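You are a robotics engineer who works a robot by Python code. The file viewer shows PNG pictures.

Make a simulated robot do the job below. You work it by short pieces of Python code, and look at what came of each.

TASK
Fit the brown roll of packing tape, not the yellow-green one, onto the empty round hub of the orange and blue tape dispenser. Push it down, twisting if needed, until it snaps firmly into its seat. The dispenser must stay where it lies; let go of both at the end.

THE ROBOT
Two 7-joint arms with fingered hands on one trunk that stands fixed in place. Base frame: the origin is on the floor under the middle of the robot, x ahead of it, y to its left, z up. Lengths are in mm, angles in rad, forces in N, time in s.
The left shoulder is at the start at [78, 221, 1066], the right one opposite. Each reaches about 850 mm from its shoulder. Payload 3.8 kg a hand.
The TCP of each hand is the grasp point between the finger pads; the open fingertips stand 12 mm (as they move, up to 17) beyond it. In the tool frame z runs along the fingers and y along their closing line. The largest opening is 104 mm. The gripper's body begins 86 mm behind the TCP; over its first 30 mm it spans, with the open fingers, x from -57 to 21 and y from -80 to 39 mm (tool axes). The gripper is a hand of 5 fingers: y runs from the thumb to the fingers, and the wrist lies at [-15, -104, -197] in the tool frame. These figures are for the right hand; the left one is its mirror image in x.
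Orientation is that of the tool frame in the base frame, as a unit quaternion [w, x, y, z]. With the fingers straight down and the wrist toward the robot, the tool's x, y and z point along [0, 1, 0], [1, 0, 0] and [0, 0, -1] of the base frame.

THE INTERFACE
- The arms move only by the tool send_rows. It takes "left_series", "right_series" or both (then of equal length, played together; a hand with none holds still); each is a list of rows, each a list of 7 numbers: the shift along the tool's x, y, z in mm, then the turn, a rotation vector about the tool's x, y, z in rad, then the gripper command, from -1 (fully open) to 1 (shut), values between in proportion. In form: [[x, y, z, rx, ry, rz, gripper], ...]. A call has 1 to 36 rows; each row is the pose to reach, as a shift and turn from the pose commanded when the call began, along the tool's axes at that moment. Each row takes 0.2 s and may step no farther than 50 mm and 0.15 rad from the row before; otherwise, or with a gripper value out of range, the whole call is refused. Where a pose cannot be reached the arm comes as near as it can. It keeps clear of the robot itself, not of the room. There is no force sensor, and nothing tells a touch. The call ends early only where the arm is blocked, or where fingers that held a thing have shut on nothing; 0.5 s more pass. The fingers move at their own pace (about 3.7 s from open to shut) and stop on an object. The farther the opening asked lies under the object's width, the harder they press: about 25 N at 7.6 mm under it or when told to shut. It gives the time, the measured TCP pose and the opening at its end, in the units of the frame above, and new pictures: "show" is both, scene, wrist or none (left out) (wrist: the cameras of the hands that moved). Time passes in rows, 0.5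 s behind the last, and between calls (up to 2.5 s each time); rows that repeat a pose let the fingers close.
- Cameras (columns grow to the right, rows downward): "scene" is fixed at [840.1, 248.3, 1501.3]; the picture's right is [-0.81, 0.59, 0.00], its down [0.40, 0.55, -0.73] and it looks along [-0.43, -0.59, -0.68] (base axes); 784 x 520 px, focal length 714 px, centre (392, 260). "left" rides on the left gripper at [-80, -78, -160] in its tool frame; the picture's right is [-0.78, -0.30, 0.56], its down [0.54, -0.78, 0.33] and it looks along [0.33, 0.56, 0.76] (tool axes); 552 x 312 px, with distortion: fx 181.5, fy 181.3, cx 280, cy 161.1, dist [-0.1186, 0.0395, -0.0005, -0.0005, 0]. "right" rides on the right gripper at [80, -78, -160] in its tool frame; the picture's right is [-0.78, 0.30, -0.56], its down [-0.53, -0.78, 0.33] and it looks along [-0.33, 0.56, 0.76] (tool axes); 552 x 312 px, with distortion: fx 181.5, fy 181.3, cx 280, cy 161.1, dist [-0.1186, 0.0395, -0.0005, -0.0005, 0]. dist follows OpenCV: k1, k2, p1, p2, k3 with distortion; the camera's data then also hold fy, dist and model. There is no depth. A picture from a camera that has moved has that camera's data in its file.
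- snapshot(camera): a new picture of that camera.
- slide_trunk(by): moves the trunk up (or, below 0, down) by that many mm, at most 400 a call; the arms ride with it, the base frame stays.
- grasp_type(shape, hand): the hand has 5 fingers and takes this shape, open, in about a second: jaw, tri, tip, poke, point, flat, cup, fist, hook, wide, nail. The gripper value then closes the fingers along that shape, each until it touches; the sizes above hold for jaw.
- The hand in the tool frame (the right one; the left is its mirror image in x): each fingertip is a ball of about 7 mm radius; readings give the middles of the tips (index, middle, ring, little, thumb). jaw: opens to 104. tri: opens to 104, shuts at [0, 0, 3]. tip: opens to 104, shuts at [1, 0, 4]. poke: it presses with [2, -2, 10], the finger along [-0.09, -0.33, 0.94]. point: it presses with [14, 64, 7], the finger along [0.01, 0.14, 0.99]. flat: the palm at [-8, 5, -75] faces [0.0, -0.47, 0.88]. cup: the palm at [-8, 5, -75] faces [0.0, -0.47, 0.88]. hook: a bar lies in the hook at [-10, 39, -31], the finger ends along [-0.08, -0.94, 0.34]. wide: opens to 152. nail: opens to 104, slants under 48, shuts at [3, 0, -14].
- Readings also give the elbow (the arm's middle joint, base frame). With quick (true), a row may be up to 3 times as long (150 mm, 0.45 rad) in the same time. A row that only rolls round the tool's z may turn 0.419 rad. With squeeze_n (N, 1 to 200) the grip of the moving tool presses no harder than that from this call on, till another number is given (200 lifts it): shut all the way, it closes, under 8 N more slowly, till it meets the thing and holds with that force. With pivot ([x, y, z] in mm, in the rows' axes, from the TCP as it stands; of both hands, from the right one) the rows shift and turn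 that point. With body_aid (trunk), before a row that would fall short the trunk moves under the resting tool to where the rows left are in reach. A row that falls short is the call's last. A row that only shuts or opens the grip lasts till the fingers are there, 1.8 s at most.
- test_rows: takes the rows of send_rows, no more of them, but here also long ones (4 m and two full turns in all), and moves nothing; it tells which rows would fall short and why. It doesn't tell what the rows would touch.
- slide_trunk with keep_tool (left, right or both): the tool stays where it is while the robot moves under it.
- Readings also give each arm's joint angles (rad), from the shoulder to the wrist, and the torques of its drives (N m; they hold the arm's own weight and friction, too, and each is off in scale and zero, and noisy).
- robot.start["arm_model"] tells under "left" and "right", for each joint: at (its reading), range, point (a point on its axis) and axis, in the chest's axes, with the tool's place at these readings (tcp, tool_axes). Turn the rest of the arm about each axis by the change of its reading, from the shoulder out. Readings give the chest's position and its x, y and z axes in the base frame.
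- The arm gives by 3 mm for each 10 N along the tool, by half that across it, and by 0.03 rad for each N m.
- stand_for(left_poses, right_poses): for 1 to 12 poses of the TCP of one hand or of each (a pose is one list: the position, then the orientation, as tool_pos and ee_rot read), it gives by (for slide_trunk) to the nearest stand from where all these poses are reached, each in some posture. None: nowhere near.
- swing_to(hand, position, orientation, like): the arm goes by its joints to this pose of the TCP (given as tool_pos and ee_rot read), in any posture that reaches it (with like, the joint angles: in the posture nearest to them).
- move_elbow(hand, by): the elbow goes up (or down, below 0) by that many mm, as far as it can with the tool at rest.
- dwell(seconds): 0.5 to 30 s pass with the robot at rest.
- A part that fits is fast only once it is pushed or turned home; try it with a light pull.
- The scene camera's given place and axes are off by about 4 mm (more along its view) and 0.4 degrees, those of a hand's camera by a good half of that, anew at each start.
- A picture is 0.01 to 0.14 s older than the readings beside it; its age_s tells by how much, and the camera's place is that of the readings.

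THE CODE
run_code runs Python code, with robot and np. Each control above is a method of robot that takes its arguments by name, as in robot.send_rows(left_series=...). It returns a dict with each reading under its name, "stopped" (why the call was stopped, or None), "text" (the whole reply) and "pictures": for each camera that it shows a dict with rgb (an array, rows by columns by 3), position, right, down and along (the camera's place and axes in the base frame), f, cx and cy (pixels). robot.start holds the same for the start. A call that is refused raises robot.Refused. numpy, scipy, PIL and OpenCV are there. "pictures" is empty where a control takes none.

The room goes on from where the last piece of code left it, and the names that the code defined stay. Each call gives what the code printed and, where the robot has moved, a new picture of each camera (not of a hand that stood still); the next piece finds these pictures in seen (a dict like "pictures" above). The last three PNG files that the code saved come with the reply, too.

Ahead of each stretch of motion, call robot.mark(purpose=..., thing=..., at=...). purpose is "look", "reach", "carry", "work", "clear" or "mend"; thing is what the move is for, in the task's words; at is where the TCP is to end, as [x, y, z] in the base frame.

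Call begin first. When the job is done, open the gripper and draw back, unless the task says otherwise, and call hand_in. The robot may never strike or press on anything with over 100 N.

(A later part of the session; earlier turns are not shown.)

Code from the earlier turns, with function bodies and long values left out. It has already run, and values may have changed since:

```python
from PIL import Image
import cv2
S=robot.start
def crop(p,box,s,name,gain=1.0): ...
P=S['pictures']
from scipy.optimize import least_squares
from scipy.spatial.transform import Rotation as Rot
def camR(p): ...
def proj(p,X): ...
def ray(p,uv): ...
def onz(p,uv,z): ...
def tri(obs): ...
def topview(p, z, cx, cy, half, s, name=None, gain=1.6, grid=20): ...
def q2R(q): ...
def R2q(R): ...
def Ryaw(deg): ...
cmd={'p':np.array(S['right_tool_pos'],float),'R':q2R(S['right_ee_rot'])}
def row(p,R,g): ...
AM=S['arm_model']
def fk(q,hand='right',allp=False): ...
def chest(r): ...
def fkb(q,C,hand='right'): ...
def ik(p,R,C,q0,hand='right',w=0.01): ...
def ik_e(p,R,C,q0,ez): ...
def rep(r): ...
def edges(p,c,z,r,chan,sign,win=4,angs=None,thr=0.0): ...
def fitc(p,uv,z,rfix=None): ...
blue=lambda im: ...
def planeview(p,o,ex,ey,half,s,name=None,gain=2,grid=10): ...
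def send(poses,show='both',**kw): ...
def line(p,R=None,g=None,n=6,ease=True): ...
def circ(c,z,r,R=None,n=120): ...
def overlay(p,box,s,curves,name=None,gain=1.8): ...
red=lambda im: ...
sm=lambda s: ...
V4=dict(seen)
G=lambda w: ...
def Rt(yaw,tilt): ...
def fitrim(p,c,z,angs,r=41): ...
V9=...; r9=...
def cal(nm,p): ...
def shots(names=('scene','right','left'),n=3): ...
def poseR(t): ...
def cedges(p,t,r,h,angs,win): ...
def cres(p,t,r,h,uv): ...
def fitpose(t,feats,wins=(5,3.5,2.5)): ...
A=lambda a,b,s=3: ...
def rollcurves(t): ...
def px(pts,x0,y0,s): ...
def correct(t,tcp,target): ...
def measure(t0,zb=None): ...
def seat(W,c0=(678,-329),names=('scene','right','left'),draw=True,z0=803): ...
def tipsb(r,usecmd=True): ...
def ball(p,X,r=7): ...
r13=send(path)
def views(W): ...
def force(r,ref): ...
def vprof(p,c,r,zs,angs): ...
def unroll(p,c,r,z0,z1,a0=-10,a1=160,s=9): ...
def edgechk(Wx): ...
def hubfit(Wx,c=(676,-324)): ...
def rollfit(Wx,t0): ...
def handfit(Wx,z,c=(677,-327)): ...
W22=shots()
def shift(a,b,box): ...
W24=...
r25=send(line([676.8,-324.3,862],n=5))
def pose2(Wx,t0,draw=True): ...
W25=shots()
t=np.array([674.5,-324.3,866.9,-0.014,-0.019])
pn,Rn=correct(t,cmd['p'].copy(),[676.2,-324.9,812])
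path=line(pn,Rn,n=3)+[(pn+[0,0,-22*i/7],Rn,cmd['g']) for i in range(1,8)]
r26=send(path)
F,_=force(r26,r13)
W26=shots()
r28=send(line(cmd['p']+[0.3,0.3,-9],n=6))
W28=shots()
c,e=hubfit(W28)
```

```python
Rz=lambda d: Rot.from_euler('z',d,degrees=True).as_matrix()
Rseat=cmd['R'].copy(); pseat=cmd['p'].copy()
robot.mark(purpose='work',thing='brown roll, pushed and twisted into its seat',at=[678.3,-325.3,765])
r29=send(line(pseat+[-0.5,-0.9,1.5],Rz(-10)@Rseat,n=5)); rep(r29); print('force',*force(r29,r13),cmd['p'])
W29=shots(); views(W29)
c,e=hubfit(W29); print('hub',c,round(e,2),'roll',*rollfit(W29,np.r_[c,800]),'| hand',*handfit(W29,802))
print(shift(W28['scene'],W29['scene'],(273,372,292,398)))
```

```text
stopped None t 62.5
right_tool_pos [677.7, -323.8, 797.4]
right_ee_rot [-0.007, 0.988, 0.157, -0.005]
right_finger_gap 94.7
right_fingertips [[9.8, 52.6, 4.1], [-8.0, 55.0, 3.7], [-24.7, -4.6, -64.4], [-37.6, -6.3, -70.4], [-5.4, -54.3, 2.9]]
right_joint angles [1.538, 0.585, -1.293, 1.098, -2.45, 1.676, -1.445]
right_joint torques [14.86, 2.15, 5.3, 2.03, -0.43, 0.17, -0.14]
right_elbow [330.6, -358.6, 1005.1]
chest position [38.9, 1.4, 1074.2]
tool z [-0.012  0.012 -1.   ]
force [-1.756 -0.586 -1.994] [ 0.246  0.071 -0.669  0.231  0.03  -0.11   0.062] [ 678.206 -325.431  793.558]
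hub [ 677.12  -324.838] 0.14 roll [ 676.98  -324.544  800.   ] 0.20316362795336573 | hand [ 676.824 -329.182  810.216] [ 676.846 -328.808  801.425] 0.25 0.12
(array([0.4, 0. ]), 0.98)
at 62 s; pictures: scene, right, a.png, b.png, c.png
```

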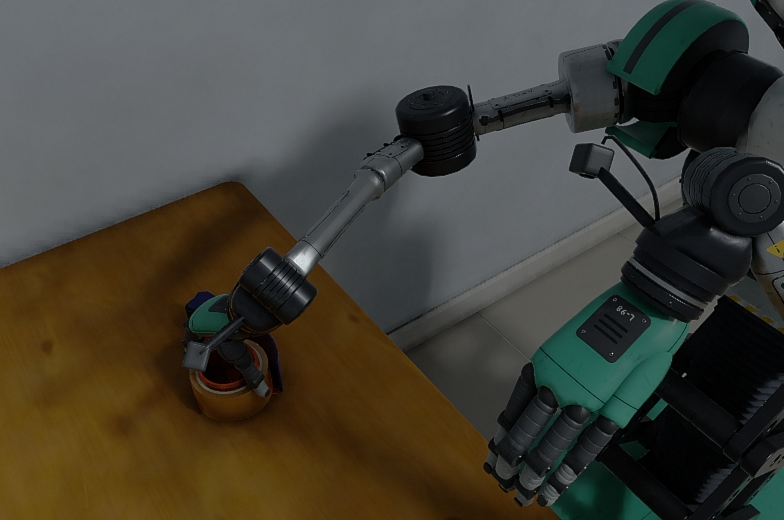

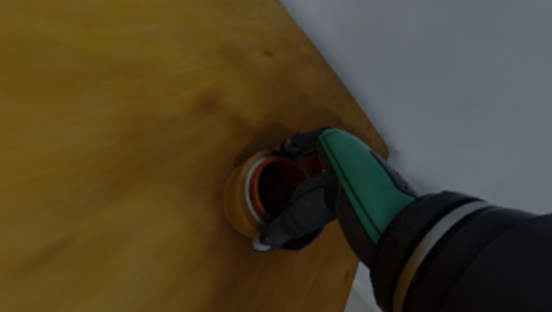

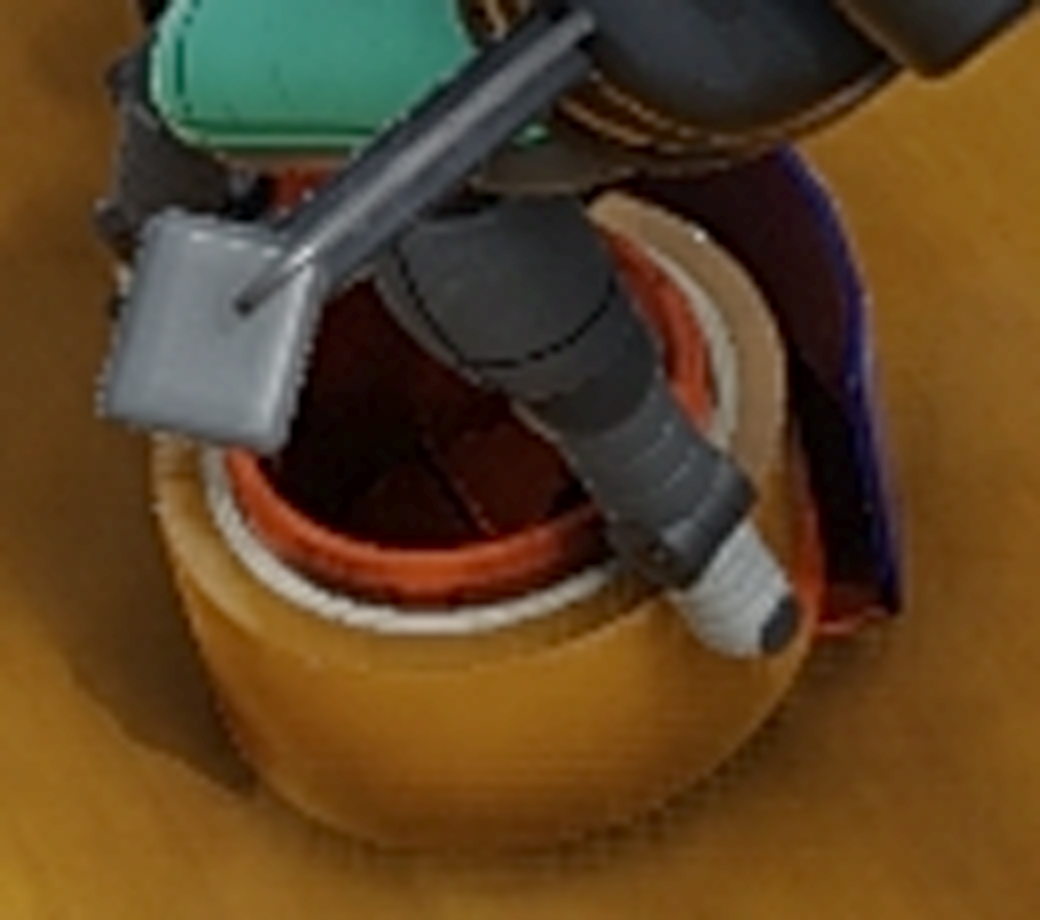

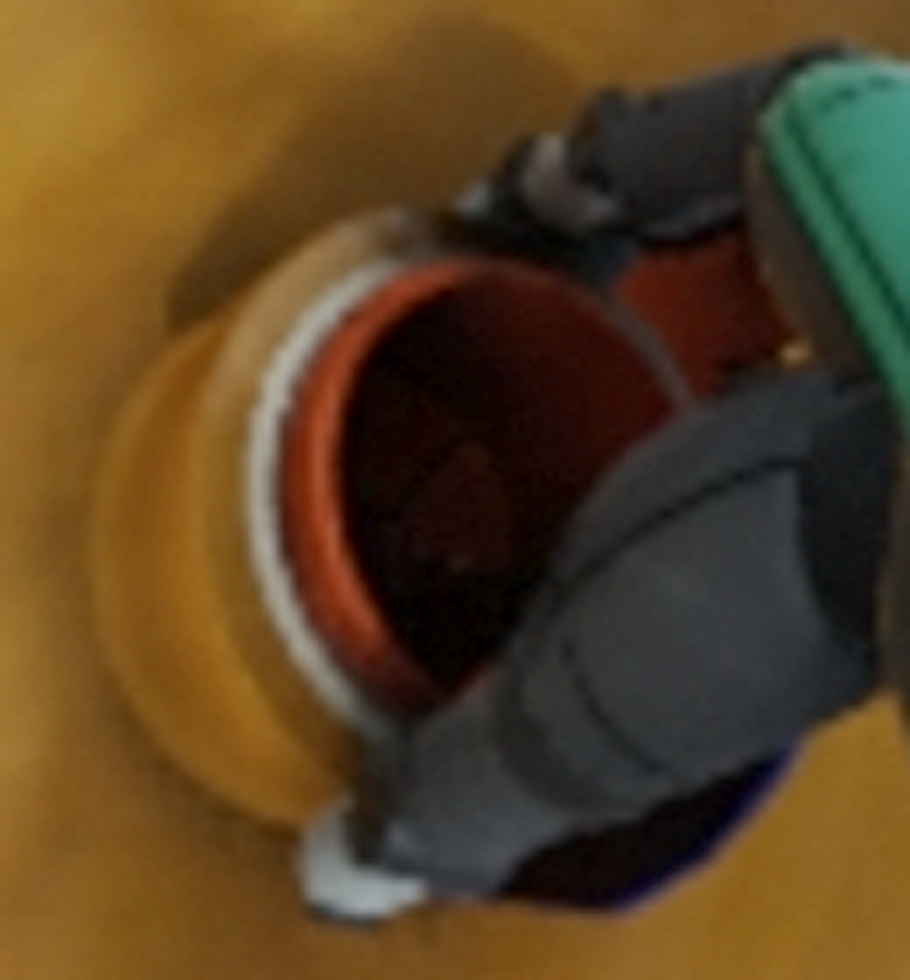

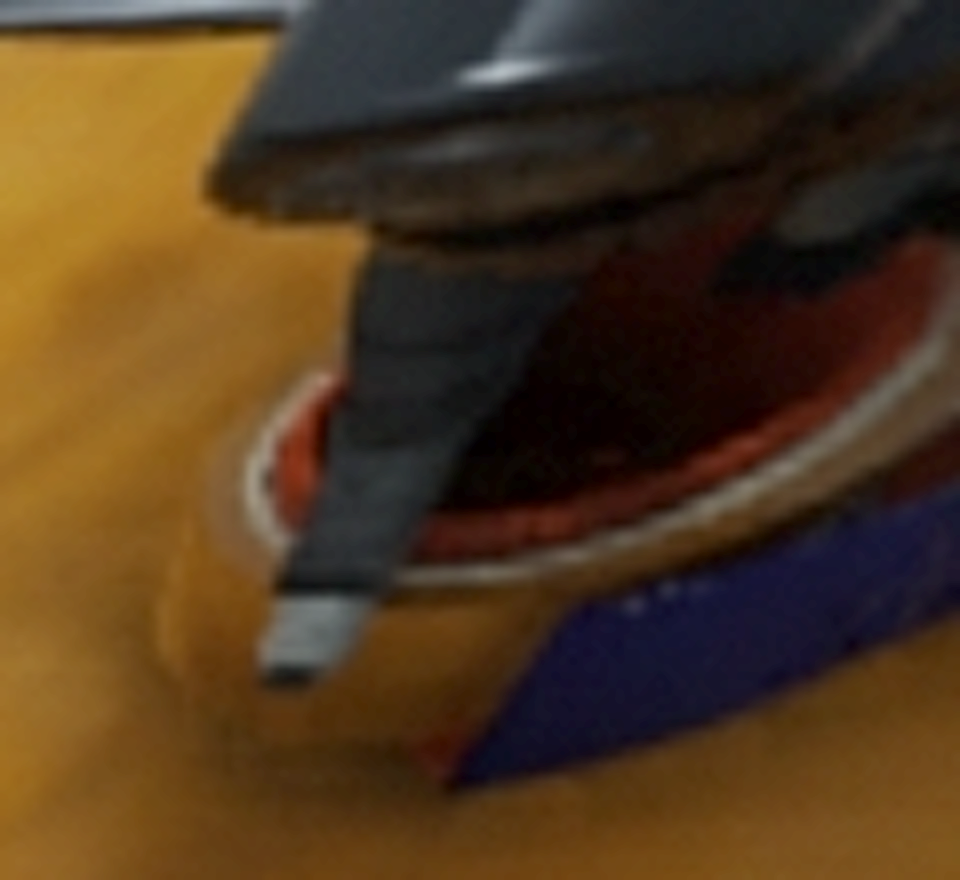

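```python
Rs=cmd['R'].copy(); ps_=cmd['p'].copy()
Rpress=Rs@Rot.from_euler('x',2.4,degrees=True).as_matrix()
r30=send(line([ps_[0]-0.5,ps_[1],760],Rpress,n=10)); rep(r30); print('force',*force(r30,r13),cmd['p'])
W30=shots(); views(W30)
c,e=hubfit(W30); print('hub',c,round(e,2),'roll',*rollfit(W30,np.r_[c,800]),'| hand',*handfit(W30,802))
```

```text
STOPPED t: 65.5
left_tool_pos: [549.6, 64.6, 1029.9]
left_ee_rot: [0.0, 0.707, 0.708, 0.0]
left_finger_gap: 103.6
left_shape: jaw
left_fingertips: [[-6.3, 57.6, 3.0], [11.4, 58.7, 4.0], [28.1, 60.2, -0.1], [42.7, 57.0, -19.6], [-0.4, -59.6, 2.0]]
left_joint angles: [1.524, 0.365, -0.745, 1.833, 0.747, -2.012, 0.894]
left_joint torques: [14.34, 0.9, 6.62, 0.34, -0.62, 0.67, 0.22]
left_elbow: [351.6, 310.5, 1006.8]
right_tool_pos: [683.3, -326.0, 795.7]
right_ee_rot: [-0.023, 0.987, 0.159, 0.003]
right_finger_gap: 94.4
right_shape: tri
right_fingertips: [[9.7, 53.3, 4.3], [-9.2, 55.4, 1.4], [-24.7, -4.6, -64.4], [-37.6, -6.3, -70.4], [-2.8, -54.8, 3.2]]
right_joint angles: [1.538, 0.588, -1.286, 1.077, -2.431, 1.639, -1.452]
right_joint torques: [13.93, 2.04, 4.87, 1.87, -0.11, 0.22, -0.18]
right_elbow: [328.9, -359.1, 1001.5]
right joints allow a turn about the tool's z of: [0.524, -1.396]
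trunk travel left (down, up): [-153.0, 304.0]
chest position: [38.4, 1.5, 1074.1]
chest axes: [[0.9711, 0.0, -0.2386], [-0.0001, 1.0, -0.0003], [0.2386, 0.0003, 0.9711]]
stopped in row 10 (right hand): the arm was blocked; the commanded pose is now the measured one
stopped stopped in row 10 (right hand): the arm was blocked; the commanded pose is now the measured one t 65.5
right_tool_pos [683.3, -326.0, 795.7]
right_ee_rot [-0.023, 0.987, 0.159, 0.003]
right_finger_gap 94.4
right_fingertips [[9.7, 53.3, 4.3], [-9.2, 55.4, 1.4], [-24.7, -4.6, -64.4], [-37.6, -6.3, -70.4], [-2.8, -54.8, 3.2]]
right_joint angles [1.538, 0.588, -1.286, 1.077, -2.431, 1.639, -1.452]
right_joint torques [13.93, 2.04, 4.87, 1.87, -0.11, 0.22, -0.18]
right_elbow [328.9, -359.1, 1001.5]
chest position [38.4, 1.5, 1074.1]
tool z [-0.001  0.046 -0.999]
force [-2.119 -0.422 -3.417] [ 0.291  0.067 -0.698  0.153  0.167 -0.136  0.05 ] [ 677.706 -325.431  760.   ]
hub [ 680.619 -325.271] 0.18 roll [ 681.987 -325.716  800.   ] 0.17081754918566716 | hand [ 681.316 -330.474  808.417] [ 682.584 -330.607  799.365] 0.1 0.12
at 66 s; pictures: scene, right, a.png, b.png, c.png
```

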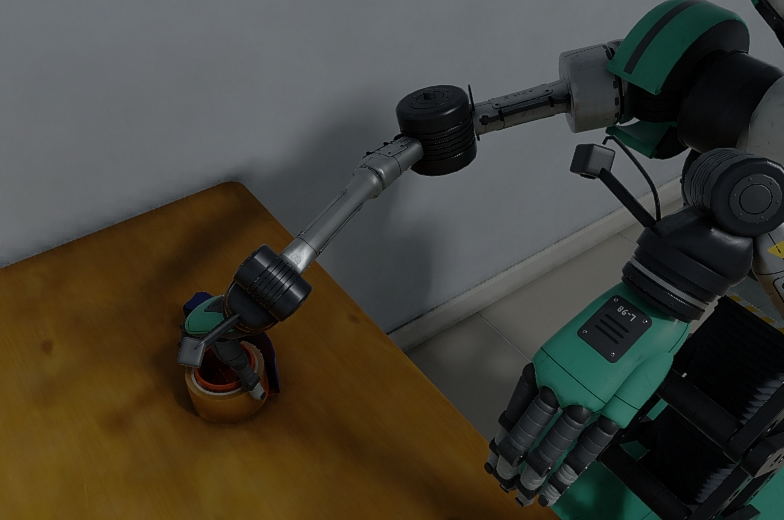

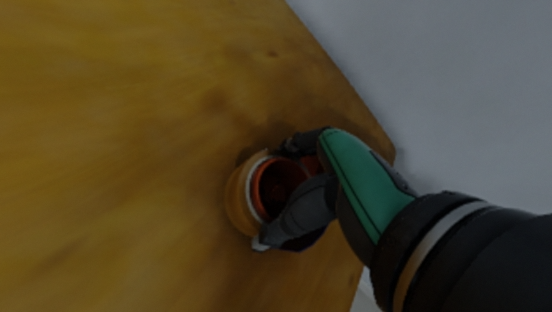

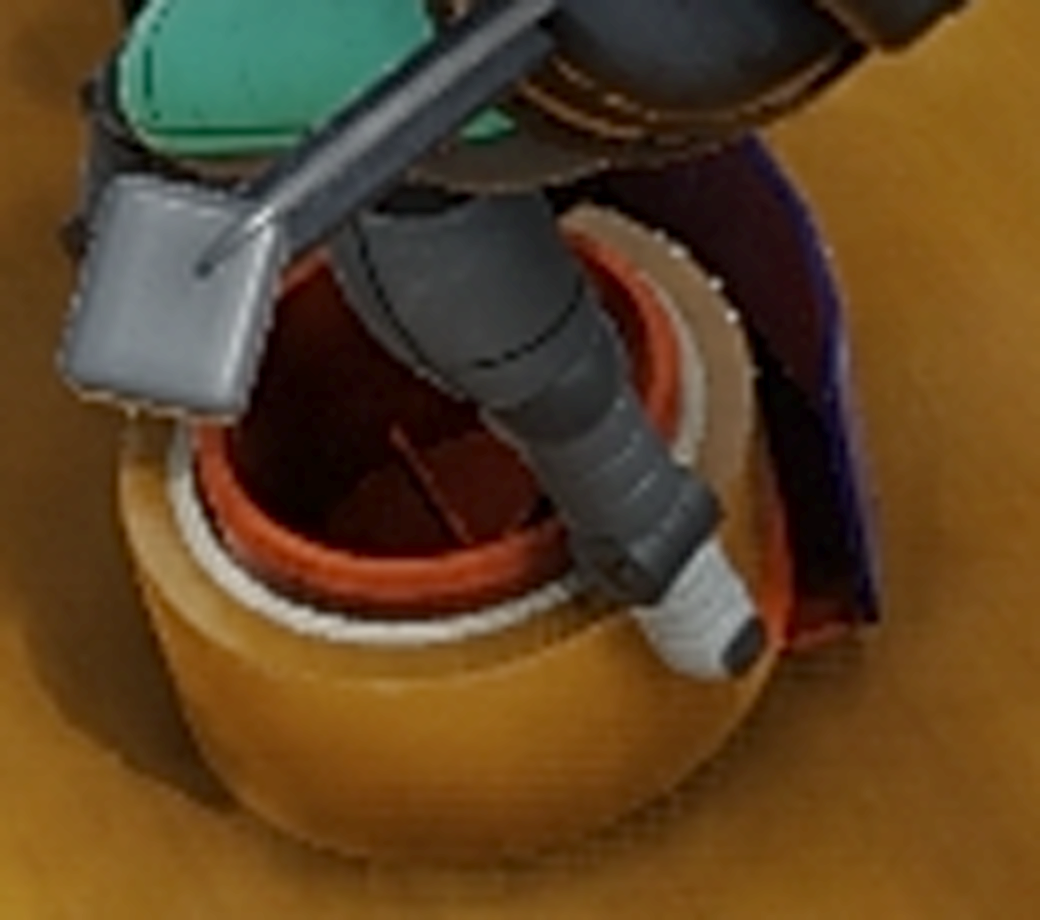

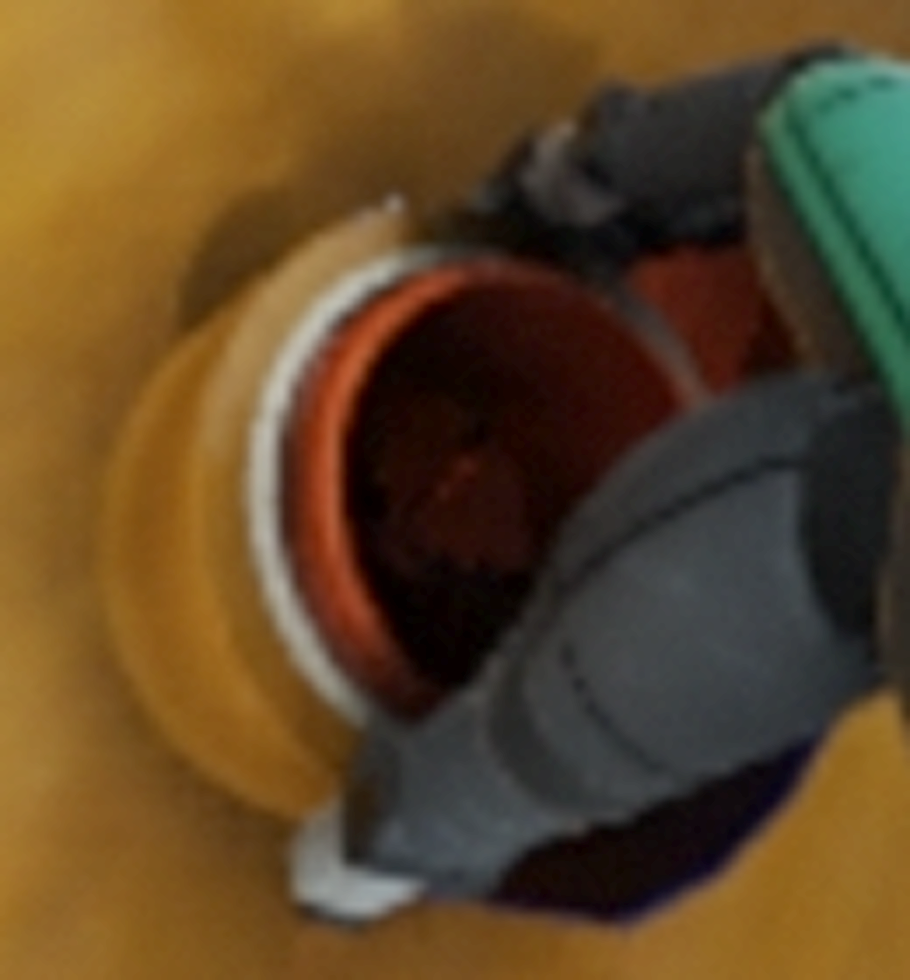

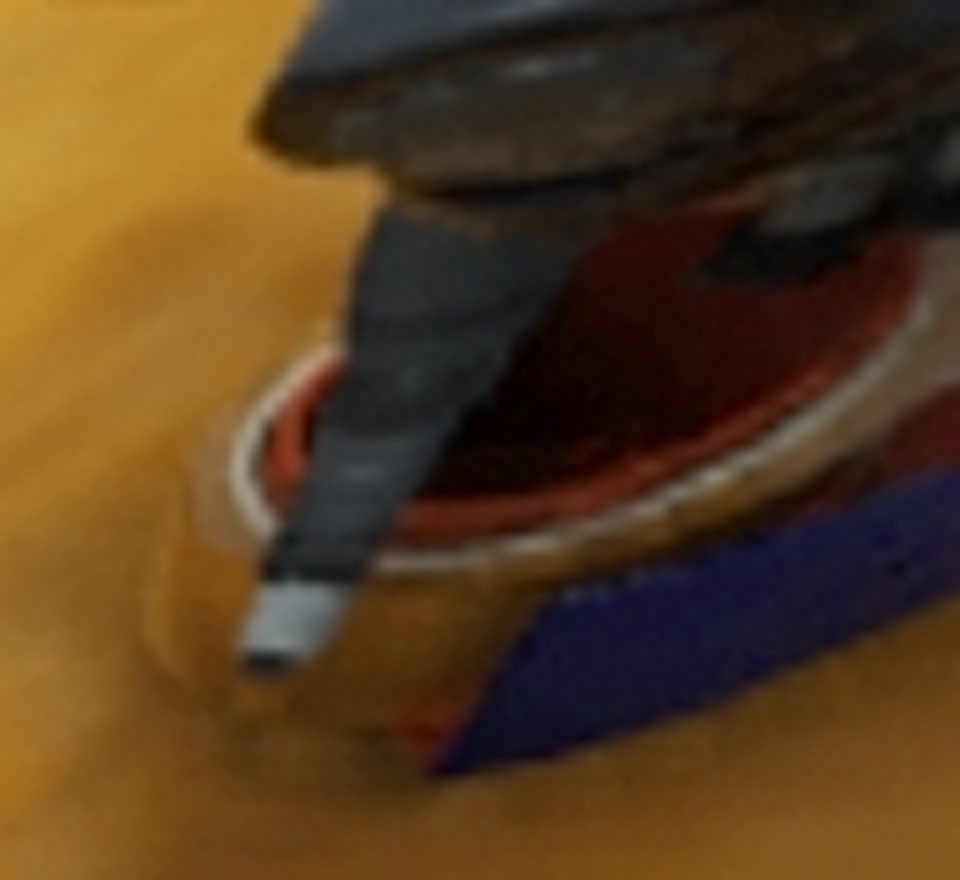

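```python
cmd['p']=np.array(r30['right_tool_pos'],float);cmd['R']=q2R(r30['right_ee_rot'])
robot.mark(purpose='work',thing='brown roll, light pull to check the fit',at=(cmd['p']+[0,0,7]).tolist())
r31=send(line(cmd['p']+[-1,0,7],n=4)); rep(r31); print('force',*force(r31,r13),cmd['p'])
W31=shots()
c,e=hubfit(W31,(680,-325)); print('hub',c,round(e,2),'roll',*rollfit(W31,np.r_[c,803]),'| hand',*handfit(W31,805,(681,-329)))
print(shift(W30['scene'],W31['scene'],(270,374,289,400)))
Image.fromarray(np.hstack([overlay(x,(170,285,300,430),6,[]) for x in (W30['scene'],W31['scene'])])).save('a.png')
Image.fromarray(np.hstack([overlay(x,(210,120,340,260),6,[]) for x in (W30['right'],W31['right'])])).save('b.png')
```

```text
stopped None t 66.6
right_tool_pos [683.1, -326.6, 799.1]
right_ee_rot [-0.022, 0.987, 0.158, 0.004]
right_finger_gap 95.2
right_fingertips [[9.7, 53.3, 4.3], [-8.5, 55.7, 4.5], [-24.7, -4.6, -64.4], [-37.6, -6.3, -70.4], [-2.8, -54.8, 3.2]]
right_joint angles [1.545, 0.595, -1.286, 1.089, -2.428, 1.653, -1.45]
right_joint torques [17.38, 2.13, 6.59, 2.66, -0.75, 0.1, -0.08]
right_elbow [329.3, -361.4, 1005.8]
chest position [39.9, -0.4, 1073.8]
tool z [ 0.001  0.045 -0.999]
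force [-1.961 -0.167  2.415] [ 0.159  0.173 -0.495  0.341  0.063 -0.176  0.091] [ 682.3 -326.   802.7]
hub [ 681.612 -326.051] 0.16 roll [ 680.638 -328.16   803.   ] 0.21055462585168527 | hand [ 683.346 -329.296  811.793] [ 682.318 -331.091  804.846] 0.27 0.06
(array([-0.8,  0. ]), 0.99)
at 67 s; pictures: scene, right, a.png, b.png
```

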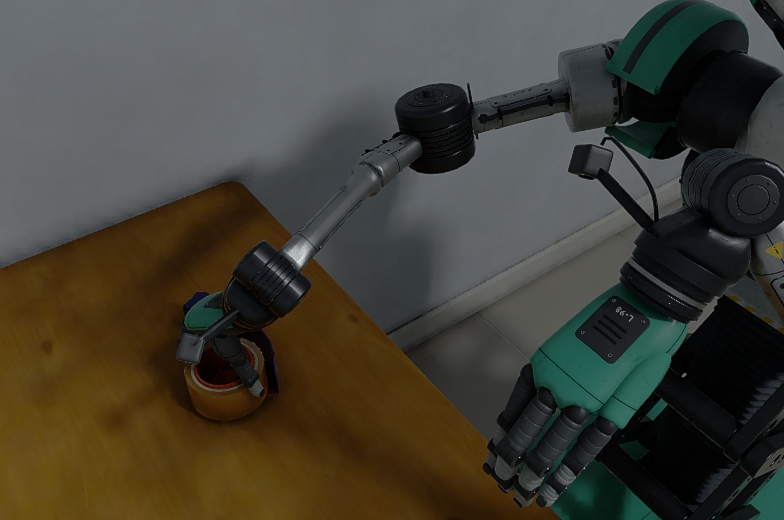

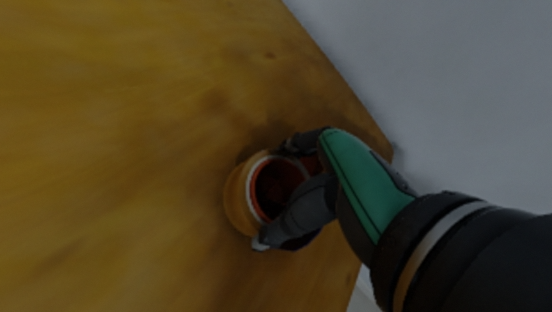

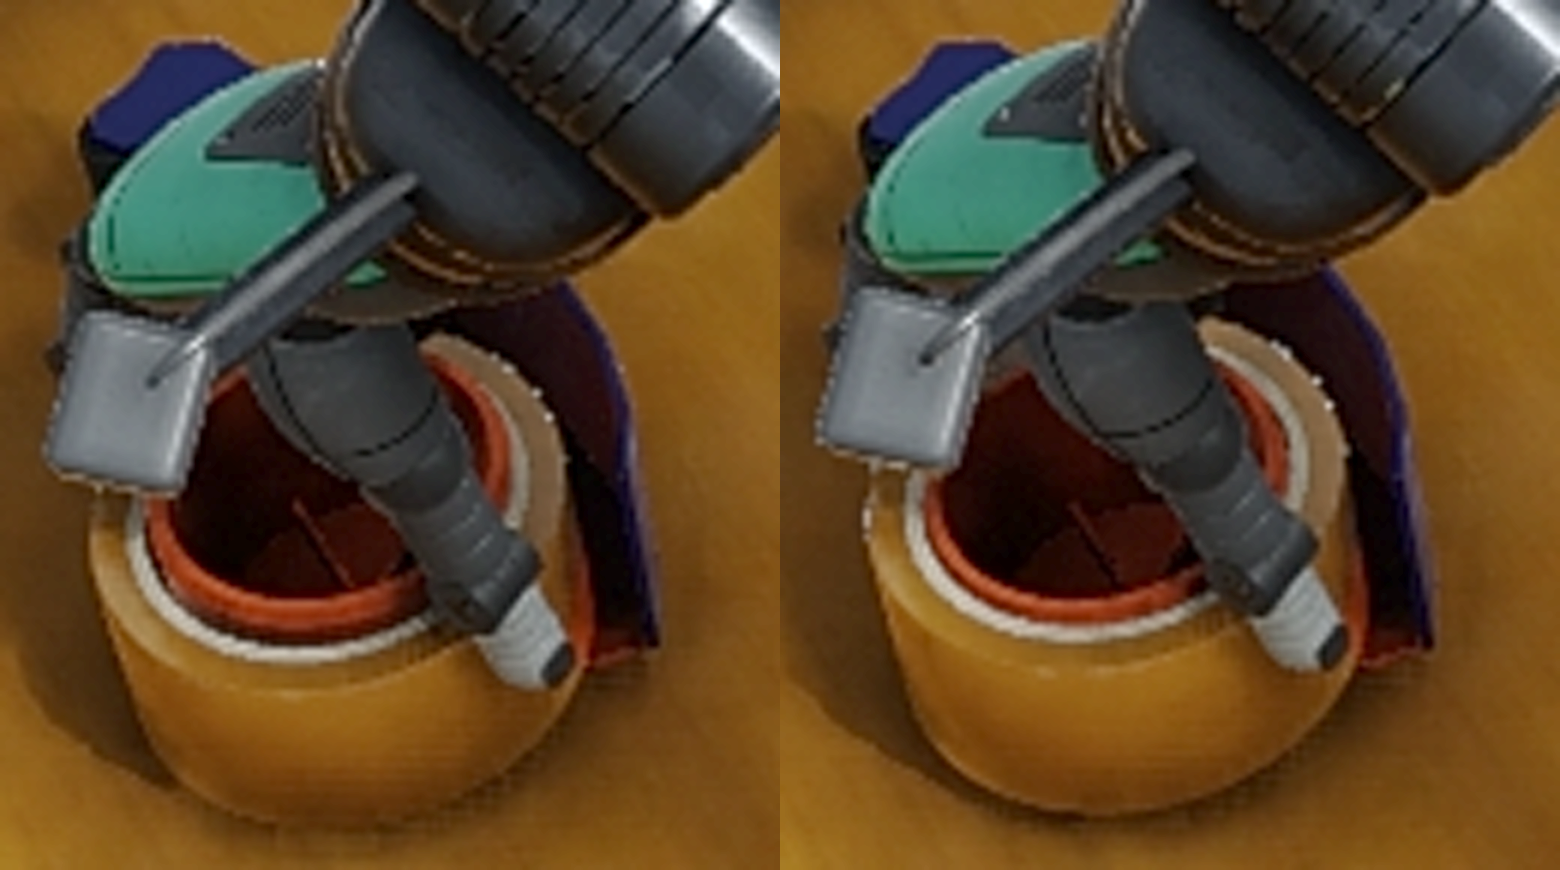

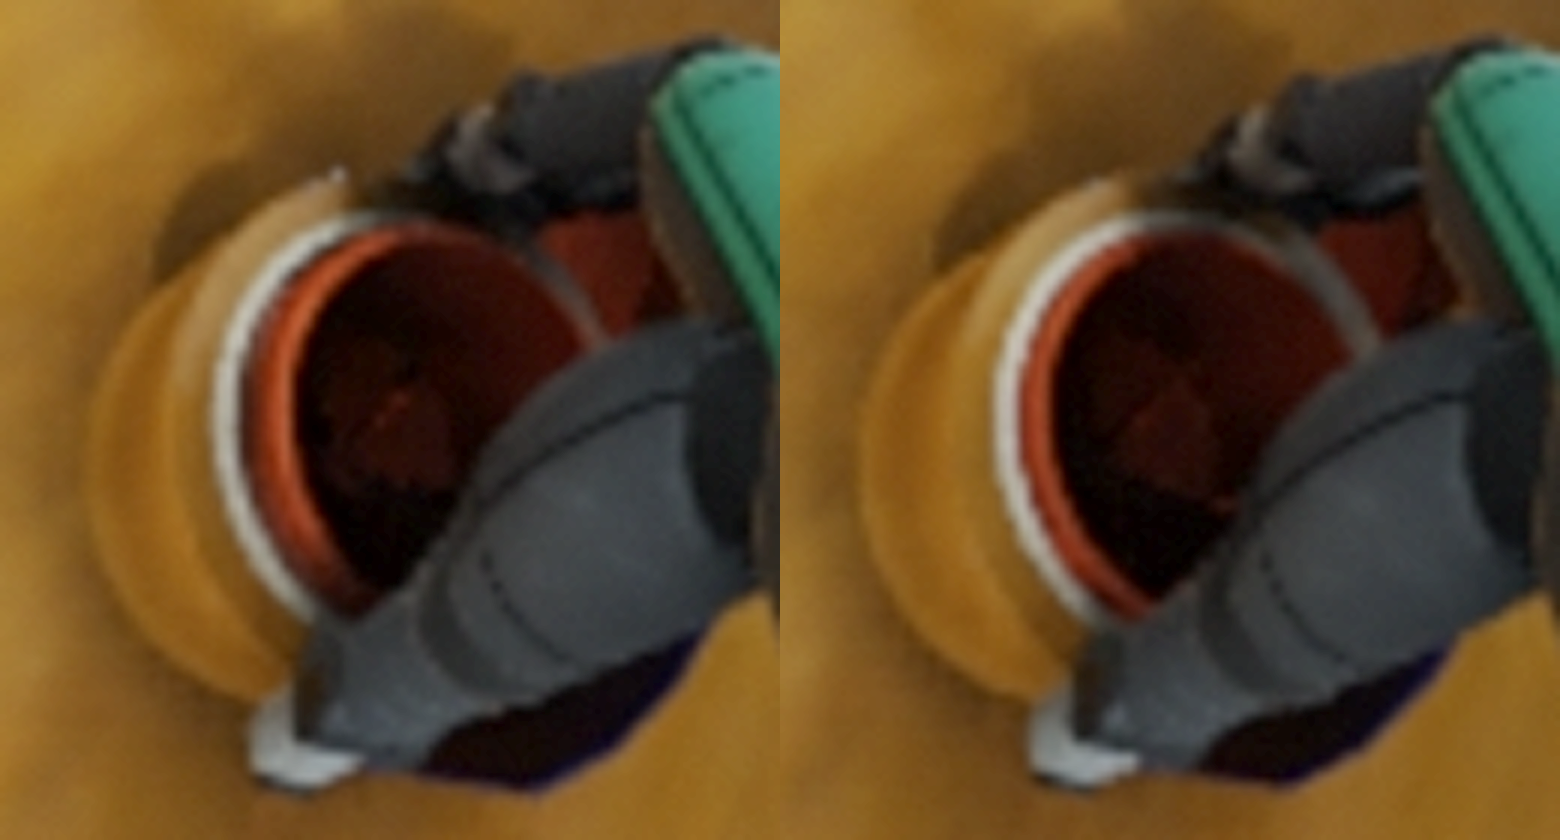

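```python
def unroll_in(p,t,a0,a1,s=7,gain=1.6):
    R=poseR(t); n=int(np.radians(abs(a1-a0))*38*s)
    H,Aa=np.meshgrid(np.arange(2,-50,-1/s),np.radians(np.linspace(a0,a1,n)),indexing='ij')
    X=np.c_[38*np.cos(Aa.ravel()),38*np.sin(Aa.ravel()),H.ravel()]@R.T+t[:3]
    uv=proj(p,X).astype(np.float32)
    im=cv2.remap(p['rgb'],uv[:,0].reshape(H.shape),uv[:,1].reshape(H.shape),cv2.INTER_CUBIC)
    return np.clip(255*(im/255.0*gain)**0.9,0,255).astype(np.uint8)
a=unroll_in(cal('scene',P['scene']),np.array([632.7,-107.4,798.8,0,0]),340,160)
b=unroll_in(cal('scene',V9['scene']),np.array([682.2,-328.2,881.6,0.016,0.048]),345,165)
Image.fromarray(np.vstack([a,b])).save('a.png')
crop(V4['scene'],(150,480,255,520),9,'b.png',1.4)
```

```text
at 67 s; pictures: a.png, b.png
```

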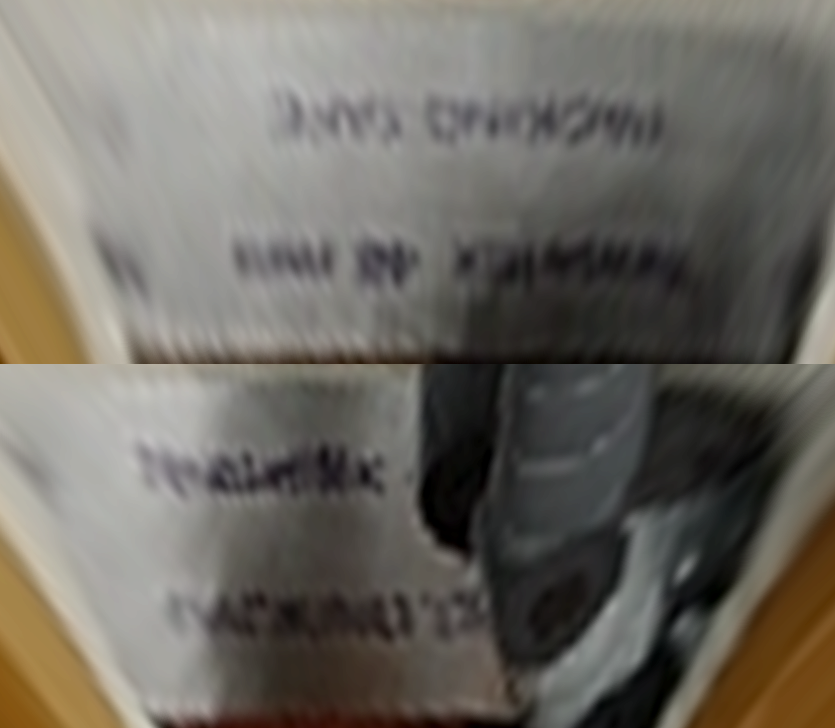

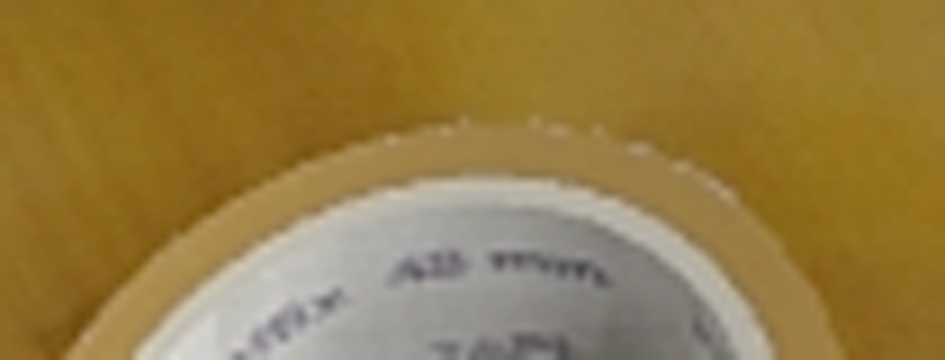

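```python
Cn=chest(r31)
def ikh(p,R,q0,hand,ez=1000):
    rgh=np.array(AM[hand]['range']); q0=np.clip(q0,rgh[:,0]+1e-3,rgh[:,1]-1e-3); mid=rgh.mean(1); hw=(rgh[:,1]-rgh[:,0])/2
    def f(q):
        a,B,pts=fkb(q,Cn,hand); return np.r_[(a-p)/100,Rot.from_matrix(B@R.T).as_rotvec(),0.004*(q-q0),(pts[3,2]-ez)/20000,0.01*((q-mid)/hw)**7]
    s=least_squares(f,q0,bounds=(rgh[:,0],rgh[:,1]),max_nfev=25)
    return s.x,np.linalg.norm(s.fun[:6]),np.minimum(s.x-rgh[:,0],rgh[:,1]-s.x).min()
Rx=lambda d: Rot.from_euler('x',d,degrees=True).as_matrix()
Ryy=lambda d: Rot.from_euler('y',d,degrees=True).as_matrix()
qR=np.array(r9['right_joint angles']); qL=np.array([1.3,0.5,-0.8,1.7,0.8,-1.3,0.5])
cc=np.array([580,-90,960.])
for th in (45,70,90):
    for psi in (-90,-60,-30,0,30):
        R=Rx(th)@Ryaw(psi); p=cc-12*R[:,2]-42*R[:,1]; R=R@Rx(-8)
        q,e,m=ikh(p,R,qR,'right'); print('R',th,psi,q.round(2),round(e,3),round(m,2),'wrist',(p+R@[-15,-104,-197]).round(),'cam',(p+R@[80,-78,-160]).round())
    for psi in (-60,-30,0,30,60):
        R=Rx(th-180)@Ryaw(psi); p=cc-12*R[:,2]-42*R[:,1]; R=R@Rx(-8)
        q,e,m=ikh(p,R,np.array([1.1,0.5,-0.6,1.6,-0.8,-1.0,0.2]),'left',ez=930); print('L',th,psi,q.round(2),round(e,3),round(m,2),'wrist',(p+R@[15,-104,-197]).round(),'cam',(p+R@[-80,-78,-160]).round())
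```

```text
R 45 -90 [ 2.03  0.48 -1.44  1.34 -1.43  1.84 -0.68] 0.0 0.17 wrist [ 565. -104. 1218.] cam [ 660. -103. 1173.]
R 45 -60 [ 1.78  0.68 -1.15  1.79 -1.8   1.73 -0.91] 0.0 0.27 wrist [ 481. -126. 1196.] cam [ 579.  -88. 1188.]
R 45 -30 [ 1.48  0.9  -0.94  2.11 -2.04  1.44 -1.27] 0.0 0.4 wrist [ 423. -174. 1148.] cam [ 497. -104. 1172.]
R 45 0 [ 1.33  1.2  -0.98  2.22 -2.05  0.81 -1.7 ] 0.0 0.29 wrist [ 408. -237. 1086.] cam [ 438. -146. 1129.]
R 45 30 [ 0.9   1.19 -0.66  2.07 -1.42  0.45 -2.87] 0.001 0.14 wrist [ 438. -296. 1026.] cam [ 417. -204. 1072.]
L 45 -60 [ 1.08 -0.34 -1.28  0.26 -2.12 -1.76 -1.83] 0.005 0.06 wrist [507. -65. 713.] cam [440. -36. 789.]
L 45 -30 [ 0.97  0.19 -1.39  1.27 -1.89 -1.25 -1.92] 0.0 0.59 wrist [438. -24. 754.] cam [417.  22. 846.]
L 45 0 [ 0.65  0.35 -0.98  1.71 -2.01 -0.55 -1.66] 0.0 0.75 wrist [408.  36. 813.] cam [438.  79. 904.]
L 45 30 [ 0.71  0.54 -0.89  1.89 -1.82 -0.09 -1.3 ] 0.0 0.62 wrist [423.  98. 876.] cam [497. 122. 946.]
L 45 60 [ 1.54  0.79 -1.64  1.8  -2.37 -0.33  0.17] 0.0 0.5 wrist [481. 146. 924.] cam [579. 138. 962.]
R 70 -90 [ 1.72  0.69 -1.07  1.46 -1.38  1.69 -0.76] 0.0 0.31 wrist [ 565. -212. 1188.] cam [ 660. -192. 1148.]
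R 70 -60 [ 1.47  0.89 -0.88  1.89 -1.65  1.42 -0.96] 0.0 0.59 wrist [ 481. -222. 1159.] cam [ 579. -184. 1167.]
R 70 -30 [ 1.3   1.16 -0.91  2.16 -1.84  0.89 -1.22] 0.0 0.36 wrist [ 423. -246. 1095.] cam [ 497. -192. 1146.]
R 70 0 [ 1.09  1.31 -0.97  2.19 -2.03  0.27 -1.55] 0.0 0.32 wrist [ 408. -276. 1012.] cam [ 438. -213. 1090.]
R 70 30 [ 0.35  0.47 -0.    2.03 -1.57  0.77 -3.  ] 0.077 0.0 wrist [ 438. -305.  933.] cam [ 417. -240. 1013.]
L 70 -60 [ 0.78  0.08 -0.82  1.07  0.28  1.13  1.23] 0.0 0.48 wrist [507.  37. 747.] cam [440.  32. 828.]
L 70 -30 [ 0.54  0.23 -0.74  1.6   0.38  0.51  1.45] 0.0 0.63 wrist [438.  57. 801.] cam [417.  59. 904.]
L 70 0 [ 0.44  0.27 -0.6   1.94 -2.38  0.13 -1.7 ] 0.0 0.48 wrist [408.  86. 880.] cam [438.  87. 981.]
L 70 30 [ 0.87  0.63 -0.85  2.05 -2.51  0.44 -0.68] 0.0 0.36 wrist [423. 116. 963.] cam [ 497.  108. 1037.]
L 70 60 [ 1.26  0.72 -1.03  1.89 -1.63  0.63 -0.82] 0.0 0.62 wrist [ 481.  139. 1027.] cam [ 579.  116. 1058.]
R 90 -90 [ 1.5   0.82 -0.92  1.5  -1.18  1.49 -0.91] 0.0 0.51 wrist [ 565. -283. 1132.] cam [ 660. -250. 1102.]
R 90 -60 [ 1.32  1.08 -0.88  1.91 -1.35  1.03 -1.11] 0.0 0.61 wrist [ 481. -283. 1102.] cam [ 579. -250. 1123.]
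R 90 -30 [ 1.17  1.29 -0.97  2.14 -1.58  0.44 -1.34] 0.0 0.37 wrist [ 423. -283. 1033.] cam [ 497. -250. 1100.]
R 90 0 [ 0.5   1.1  -0.49  2.12 -1.28  0.11 -2.34] 0.001 0.39 wrist [ 408. -283.  945.] cam [ 438. -250. 1040.]
R 90 30 [ 0.81  1.08 -0.99  1.87 -2.35 -0.58 -1.67] 0.0 0.52 wrist [ 438. -283.  861.] cam [ 417. -250.  959.]
L 90 -60 [ 0.79  0.34 -0.85  1.39  0.14  0.78  1.3 ] 0.0 0.74 wrist [507. 103. 803.] cam [440.  70. 877.]
L 90 -30 [ 0.65  0.46 -0.79  1.81  0.47  0.18  1.34] 0.0 0.7 wrist [438. 103. 861.] cam [417.  70. 959.]
L 90 0 [ 0.67  0.49 -0.73  2.07  0.34 -0.45  1.91] 0.0 0.44 wrist [408. 103. 945.] cam [ 438.   70. 1040.]
L 90 30 [ 0.73  0.23 -0.5   2.08  0.65 -1.13  1.92] 0.0 0.43 wrist [ 423.  103. 1033.] cam [ 497.   70. 1100.]
L 90 60 [ 0.94  0.01 -0.34  1.85  0.79 -1.64  2.14] 0.001 0.36 wrist [ 481.  103. 1102.] cam [ 579.   70. 1123.]
at 67 s; pictures: none, as the robot has not moved
```

```python
p0=cmd['p'].copy(); Rs=cmd['R'].copy(); p1=np.array([645,-165,789.5])
path=[(np.r_[p0[:2],p0[2]+(868-p0[2])*sm(i/10)],Rs,cmd['g']) for i in range(1,11)]
n=24
for i in range(1,n+1):
    sl=sm(i/18); z=868+(p1[2]-868)*sm((i-11)/13)
    path.append((np.r_[p0[:2]+(p1[:2]-p0[:2])*sl,z],Rz(17*sl)@Rs,cmd['g']))
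print([tuple(x[0].round()) for x in path[18:26]])
tt=robot.test_rows(right_series=[row(*x) for x in path]); print(tt['text'])
if 'every row' in tt['text']:
    robot.mark(purpose='mend',thing='brown roll, to be turned back over',at=p1.tolist())
    r32=send(path); rep(r32)
```

```text
[(np.float64(664.0), np.float64(-246.0), np.float64(868.0)), (np.float64(661.0), np.float64(-232.0), np.float64(868.0)), (np.float64(658.0), np.float64(-219.0), np.float64(868.0)), (np.float64(655.0), np.float64(-207.0), np.float64(867.0)), (np.float64(652.0), np.float64(-195.0), np.float64(863.0)), (np.float64(650.0), np.float64(-185.0), np.float64(857.0)), (np.float64(648.0), np.float64(-177.0), np.float64(850.0)), (np.float64(646.0), np.float64(-171.0), np.float64(842.0))]
every row is in reach
right fingertips at the last pose, as now bent (base frame): [[685.0, -204.0, 780.0], [670.0, -215.0, 780.0], [623.0, -178.0, 851.0], [613.0, -185.0, 856.0], [612.0, -123.0, 785.0]]
stopped None t 73.5
right_tool_pos [646.4, -165.1, 790.5]
right_ee_rot [-0.02, 0.954, 0.3, 0.003]
right_finger_gap 93.7
right_fingertips [[11.4, 52.2, 4.0], [-7.8, 54.0, 3.7], [-24.7, -4.6, -64.4], [-37.6, -6.3, -70.4], [-4.1, -54.2, 3.0]]
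right_joint angles [1.55, 0.475, -1.407, 1.365, -2.402, 1.696, -1.344]
right_joint torques [11.17, 1.36, 4.39, 1.55, 0.37, 0.04, -0.26]
right_elbow [342.1, -328.8, 999.1]
chest position [37.3, 0.8, 1076.6]
tool z [-0.006  0.04  -0.999]
at 74 s; pictures: scene, right
```

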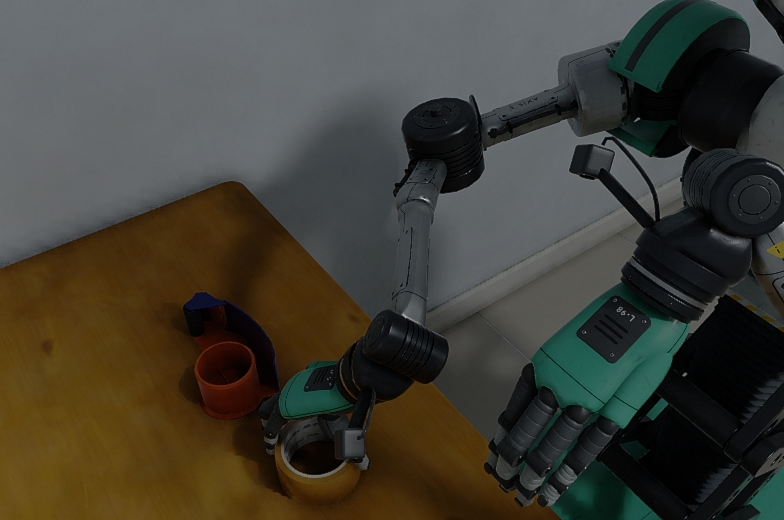

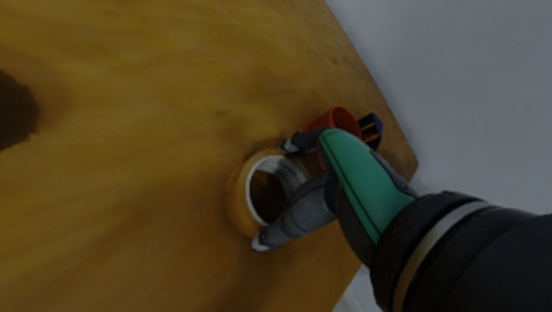

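```python
cc=np.array([590,-90,960.])
RhR0=Rx(90)@Ryaw(-60); RhR=RhR0@Rx(-8); phR=cc-12*RhR0[:,2]-42*RhR0[:,1]; pwait=phR+[0,-190,0]; print(phR)
p0=cmd['p'].copy(); Rs=cmd['R'].copy(); rv=Rot.from_matrix(Rs.T@RhR).as_rotvec(); print(np.linalg.norm(rv))
path=[(p0+[0,0,3],Rs,cmd['g']),(p0+[0,0,3],Rs,-1.0)]; n=22
for i in range(1,n+1):
    sl=sm((i-3)/(n-3)); z=p0[2]+3+(pwait[2]-p0[2]-3)*sm(i/15)
    path.append((np.r_[p0[:2]+(pwait[:2]-p0[:2])*sl,z],Rs@Rot.from_rotvec(rv*sl).as_matrix(),G(104-64*np.clip((i-6)/14,0,1))))
tt=robot.test_rows(right_series=[row(*x) for x in path]+[row(phR,RhR,G(40))]); print(tt['text'])
if 'every row' in tt['text']:
    robot.mark(purpose='mend',thing='brown roll, to be turned back over',at=pwait.tolist())
    r33=send(path); rep(r33)
    p=cal('scene',r33['pictures']['scene']); rc2=fitrim(p,(646,-165),798,A(0,360))[:2]; print(rc2)
```

```text
[ 569.    -102.     996.373]
1.4132100273236015
every row is in reach
right fingertips at the last pose, as now bent (base frame): [[605.0, -105.0, 952.0], [589.0, -105.0, 942.0], [541.0, -165.0, 992.0], [529.0, -170.0, 988.0], [539.0, -91.0, 1036.0]]
stopped None t 79.5
right_tool_pos [568.2, -290.7, 993.4]
right_ee_rot [-0.631, 0.73, 0.171, 0.197]
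right_finger_gap 40.3
right_fingertips [[8.6, 27.2, 4.1], [-8.7, 26.9, 3.9], [-25.3, -6.9, -54.8], [-37.5, -7.6, -60.8], [0.8, -27.9, 2.6]]
right_joint angles [1.072, 1.262, -0.562, 1.566, -1.066, 1.292, -1.625]
right_joint torques [9.97, 7.72, 8.26, 2.3, 0.71, -0.64, -0.13]
right_elbow [168.8, -498.0, 1015.4]
chest position [39.8, 0.3, 1075.3]
tool z [ 0.072  0.99  -0.125]
(array([ 644.872, -163.971,   41.008]), np.float64(0.10169772950229472))
at 79 s; pictures: scene, right
```

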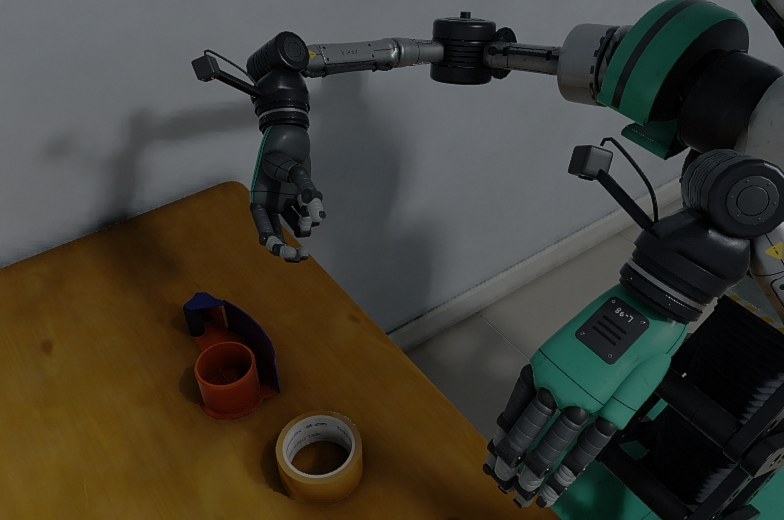

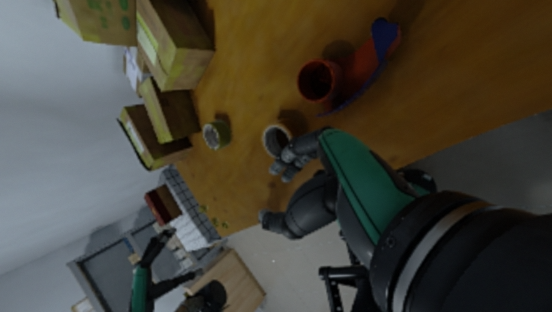

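```python
cl={'p':np.array(S['left_tool_pos'],float),'R':q2R(S['left_ee_rot']),'g':-1.0}
print(r33['left_tool_pos'],r33['left_ee_rot'])
def rowL(p,R,g): return [*map(float,cl['R'].T@(np.array(p)-cl['p'])),*map(float,Rot.from_matrix(cl['R'].T@R).as_rotvec()),float(g)]
def sendL(poses):
    r=robot.send_rows(left_series=[rowL(*x) for x in poses],show='both')
    cl['p']=np.array(poses[-1][0],float);cl['R']=poses[-1][1];cl['g']=poses[-1][2]
    if r['stopped']: print('STOPPED',r['text'])
    return r
def repL(r):
    print('stopped',r['stopped'],'t',r['t'])
    for k in ('left_tool_pos','left_ee_rot','left_finger_gap','left_fingertips','left_joint angles','left_joint torques','left_elbow','right_tool_pos'): print(k,np.array(r[k]).tolist())
rcL=np.array([645,-164.3,798]); RyL=Ryaw(-20); RpL=Rt(-20,7)
gpL=rcL-42*RyL[:,1]+[0,0,-14]
RhL0=Rx(-90)@Ryaw(10); RhL=RhL0@Rx(-8); phL=cc-11*RhL0[:,2]-42*RhL0[:,1]
p0=cl['p'].copy(); Rs=cl['R'].copy(); rv=Rot.from_matrix(Rs.T@RpL).as_rotvec(); n=16; pre=gpL+[0,0,42]
path=[(np.r_[p0[:2]+(pre[:2]-p0[:2])*sm(i/15),p0[2]+(pre[2]-p0[2])*sm(i/n)],Rs@Rot.from_rotvec(rv*sm(i/n)).as_matrix(),G(104-64*min(1,i/14))) for i in range(1,n+1)]
tt=robot.test_rows(left_series=[rowL(*x) for x in path]+[rowL(gpL,RpL,0),rowL(gpL+[0,0,60],RpL,1),rowL(phL,RhL,1)]); print(tt['text'])
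if 'every row' in tt['text']:
    robot.mark(purpose='mend',thing='brown roll, to be turned back over',at=gpL.tolist())
    robot.grasp_type(shape='tri',hand='left')
    r34=sendL(path); repL(r34); print(pre)
    p=r34['pictures']['left']; print(fitrim(p,rcL,798,A(170,380))[:2])
    crop(r34['pictures']['scene'],(250,350,450,520),5,'a.png',1.8)
```

```text
[550.5, 65.1, 1028.5] [-0.001, 0.707, 0.708, -0.001]
every row is in reach
left fingertips at the last pose, as now bent (base frame): [[607.0, -74.0, 962.0], [605.0, -75.0, 945.0], [603.0, -71.0, 928.0], [595.0, -52.0, 914.0], [492.0, -89.0, 976.0]]
stopped None t 84.0
left_tool_pos [606.1, -149.6, 824.2]
left_ee_rot [0.049, 0.817, 0.573, 0.036]
left_finger_gap 39.4
left_fingertips [[-9.0, 26.5, 4.4], [8.6, 27.6, 4.1], [25.5, -7.5, -56.1], [37.4, -7.7, -62.6], [0.2, -27.7, 2.9]]
left_joint angles [1.426, 0.033, -1.269, 1.349, 0.531, -1.251, 0.913]
left_joint torques [15.03, -0.6, 7.51, 2.62, -0.74, 0.59, 0.37]
left_elbow [351.1, 202.8, 962.4]
right_tool_pos [568.4, -290.8, 993.5]
[ 605.533 -149.935  826.   ]
(array([ 643.908, -168.354,   42.125]), np.float64(0.23684811116596904))
at 84 s; pictures: scene, left, a.png
```

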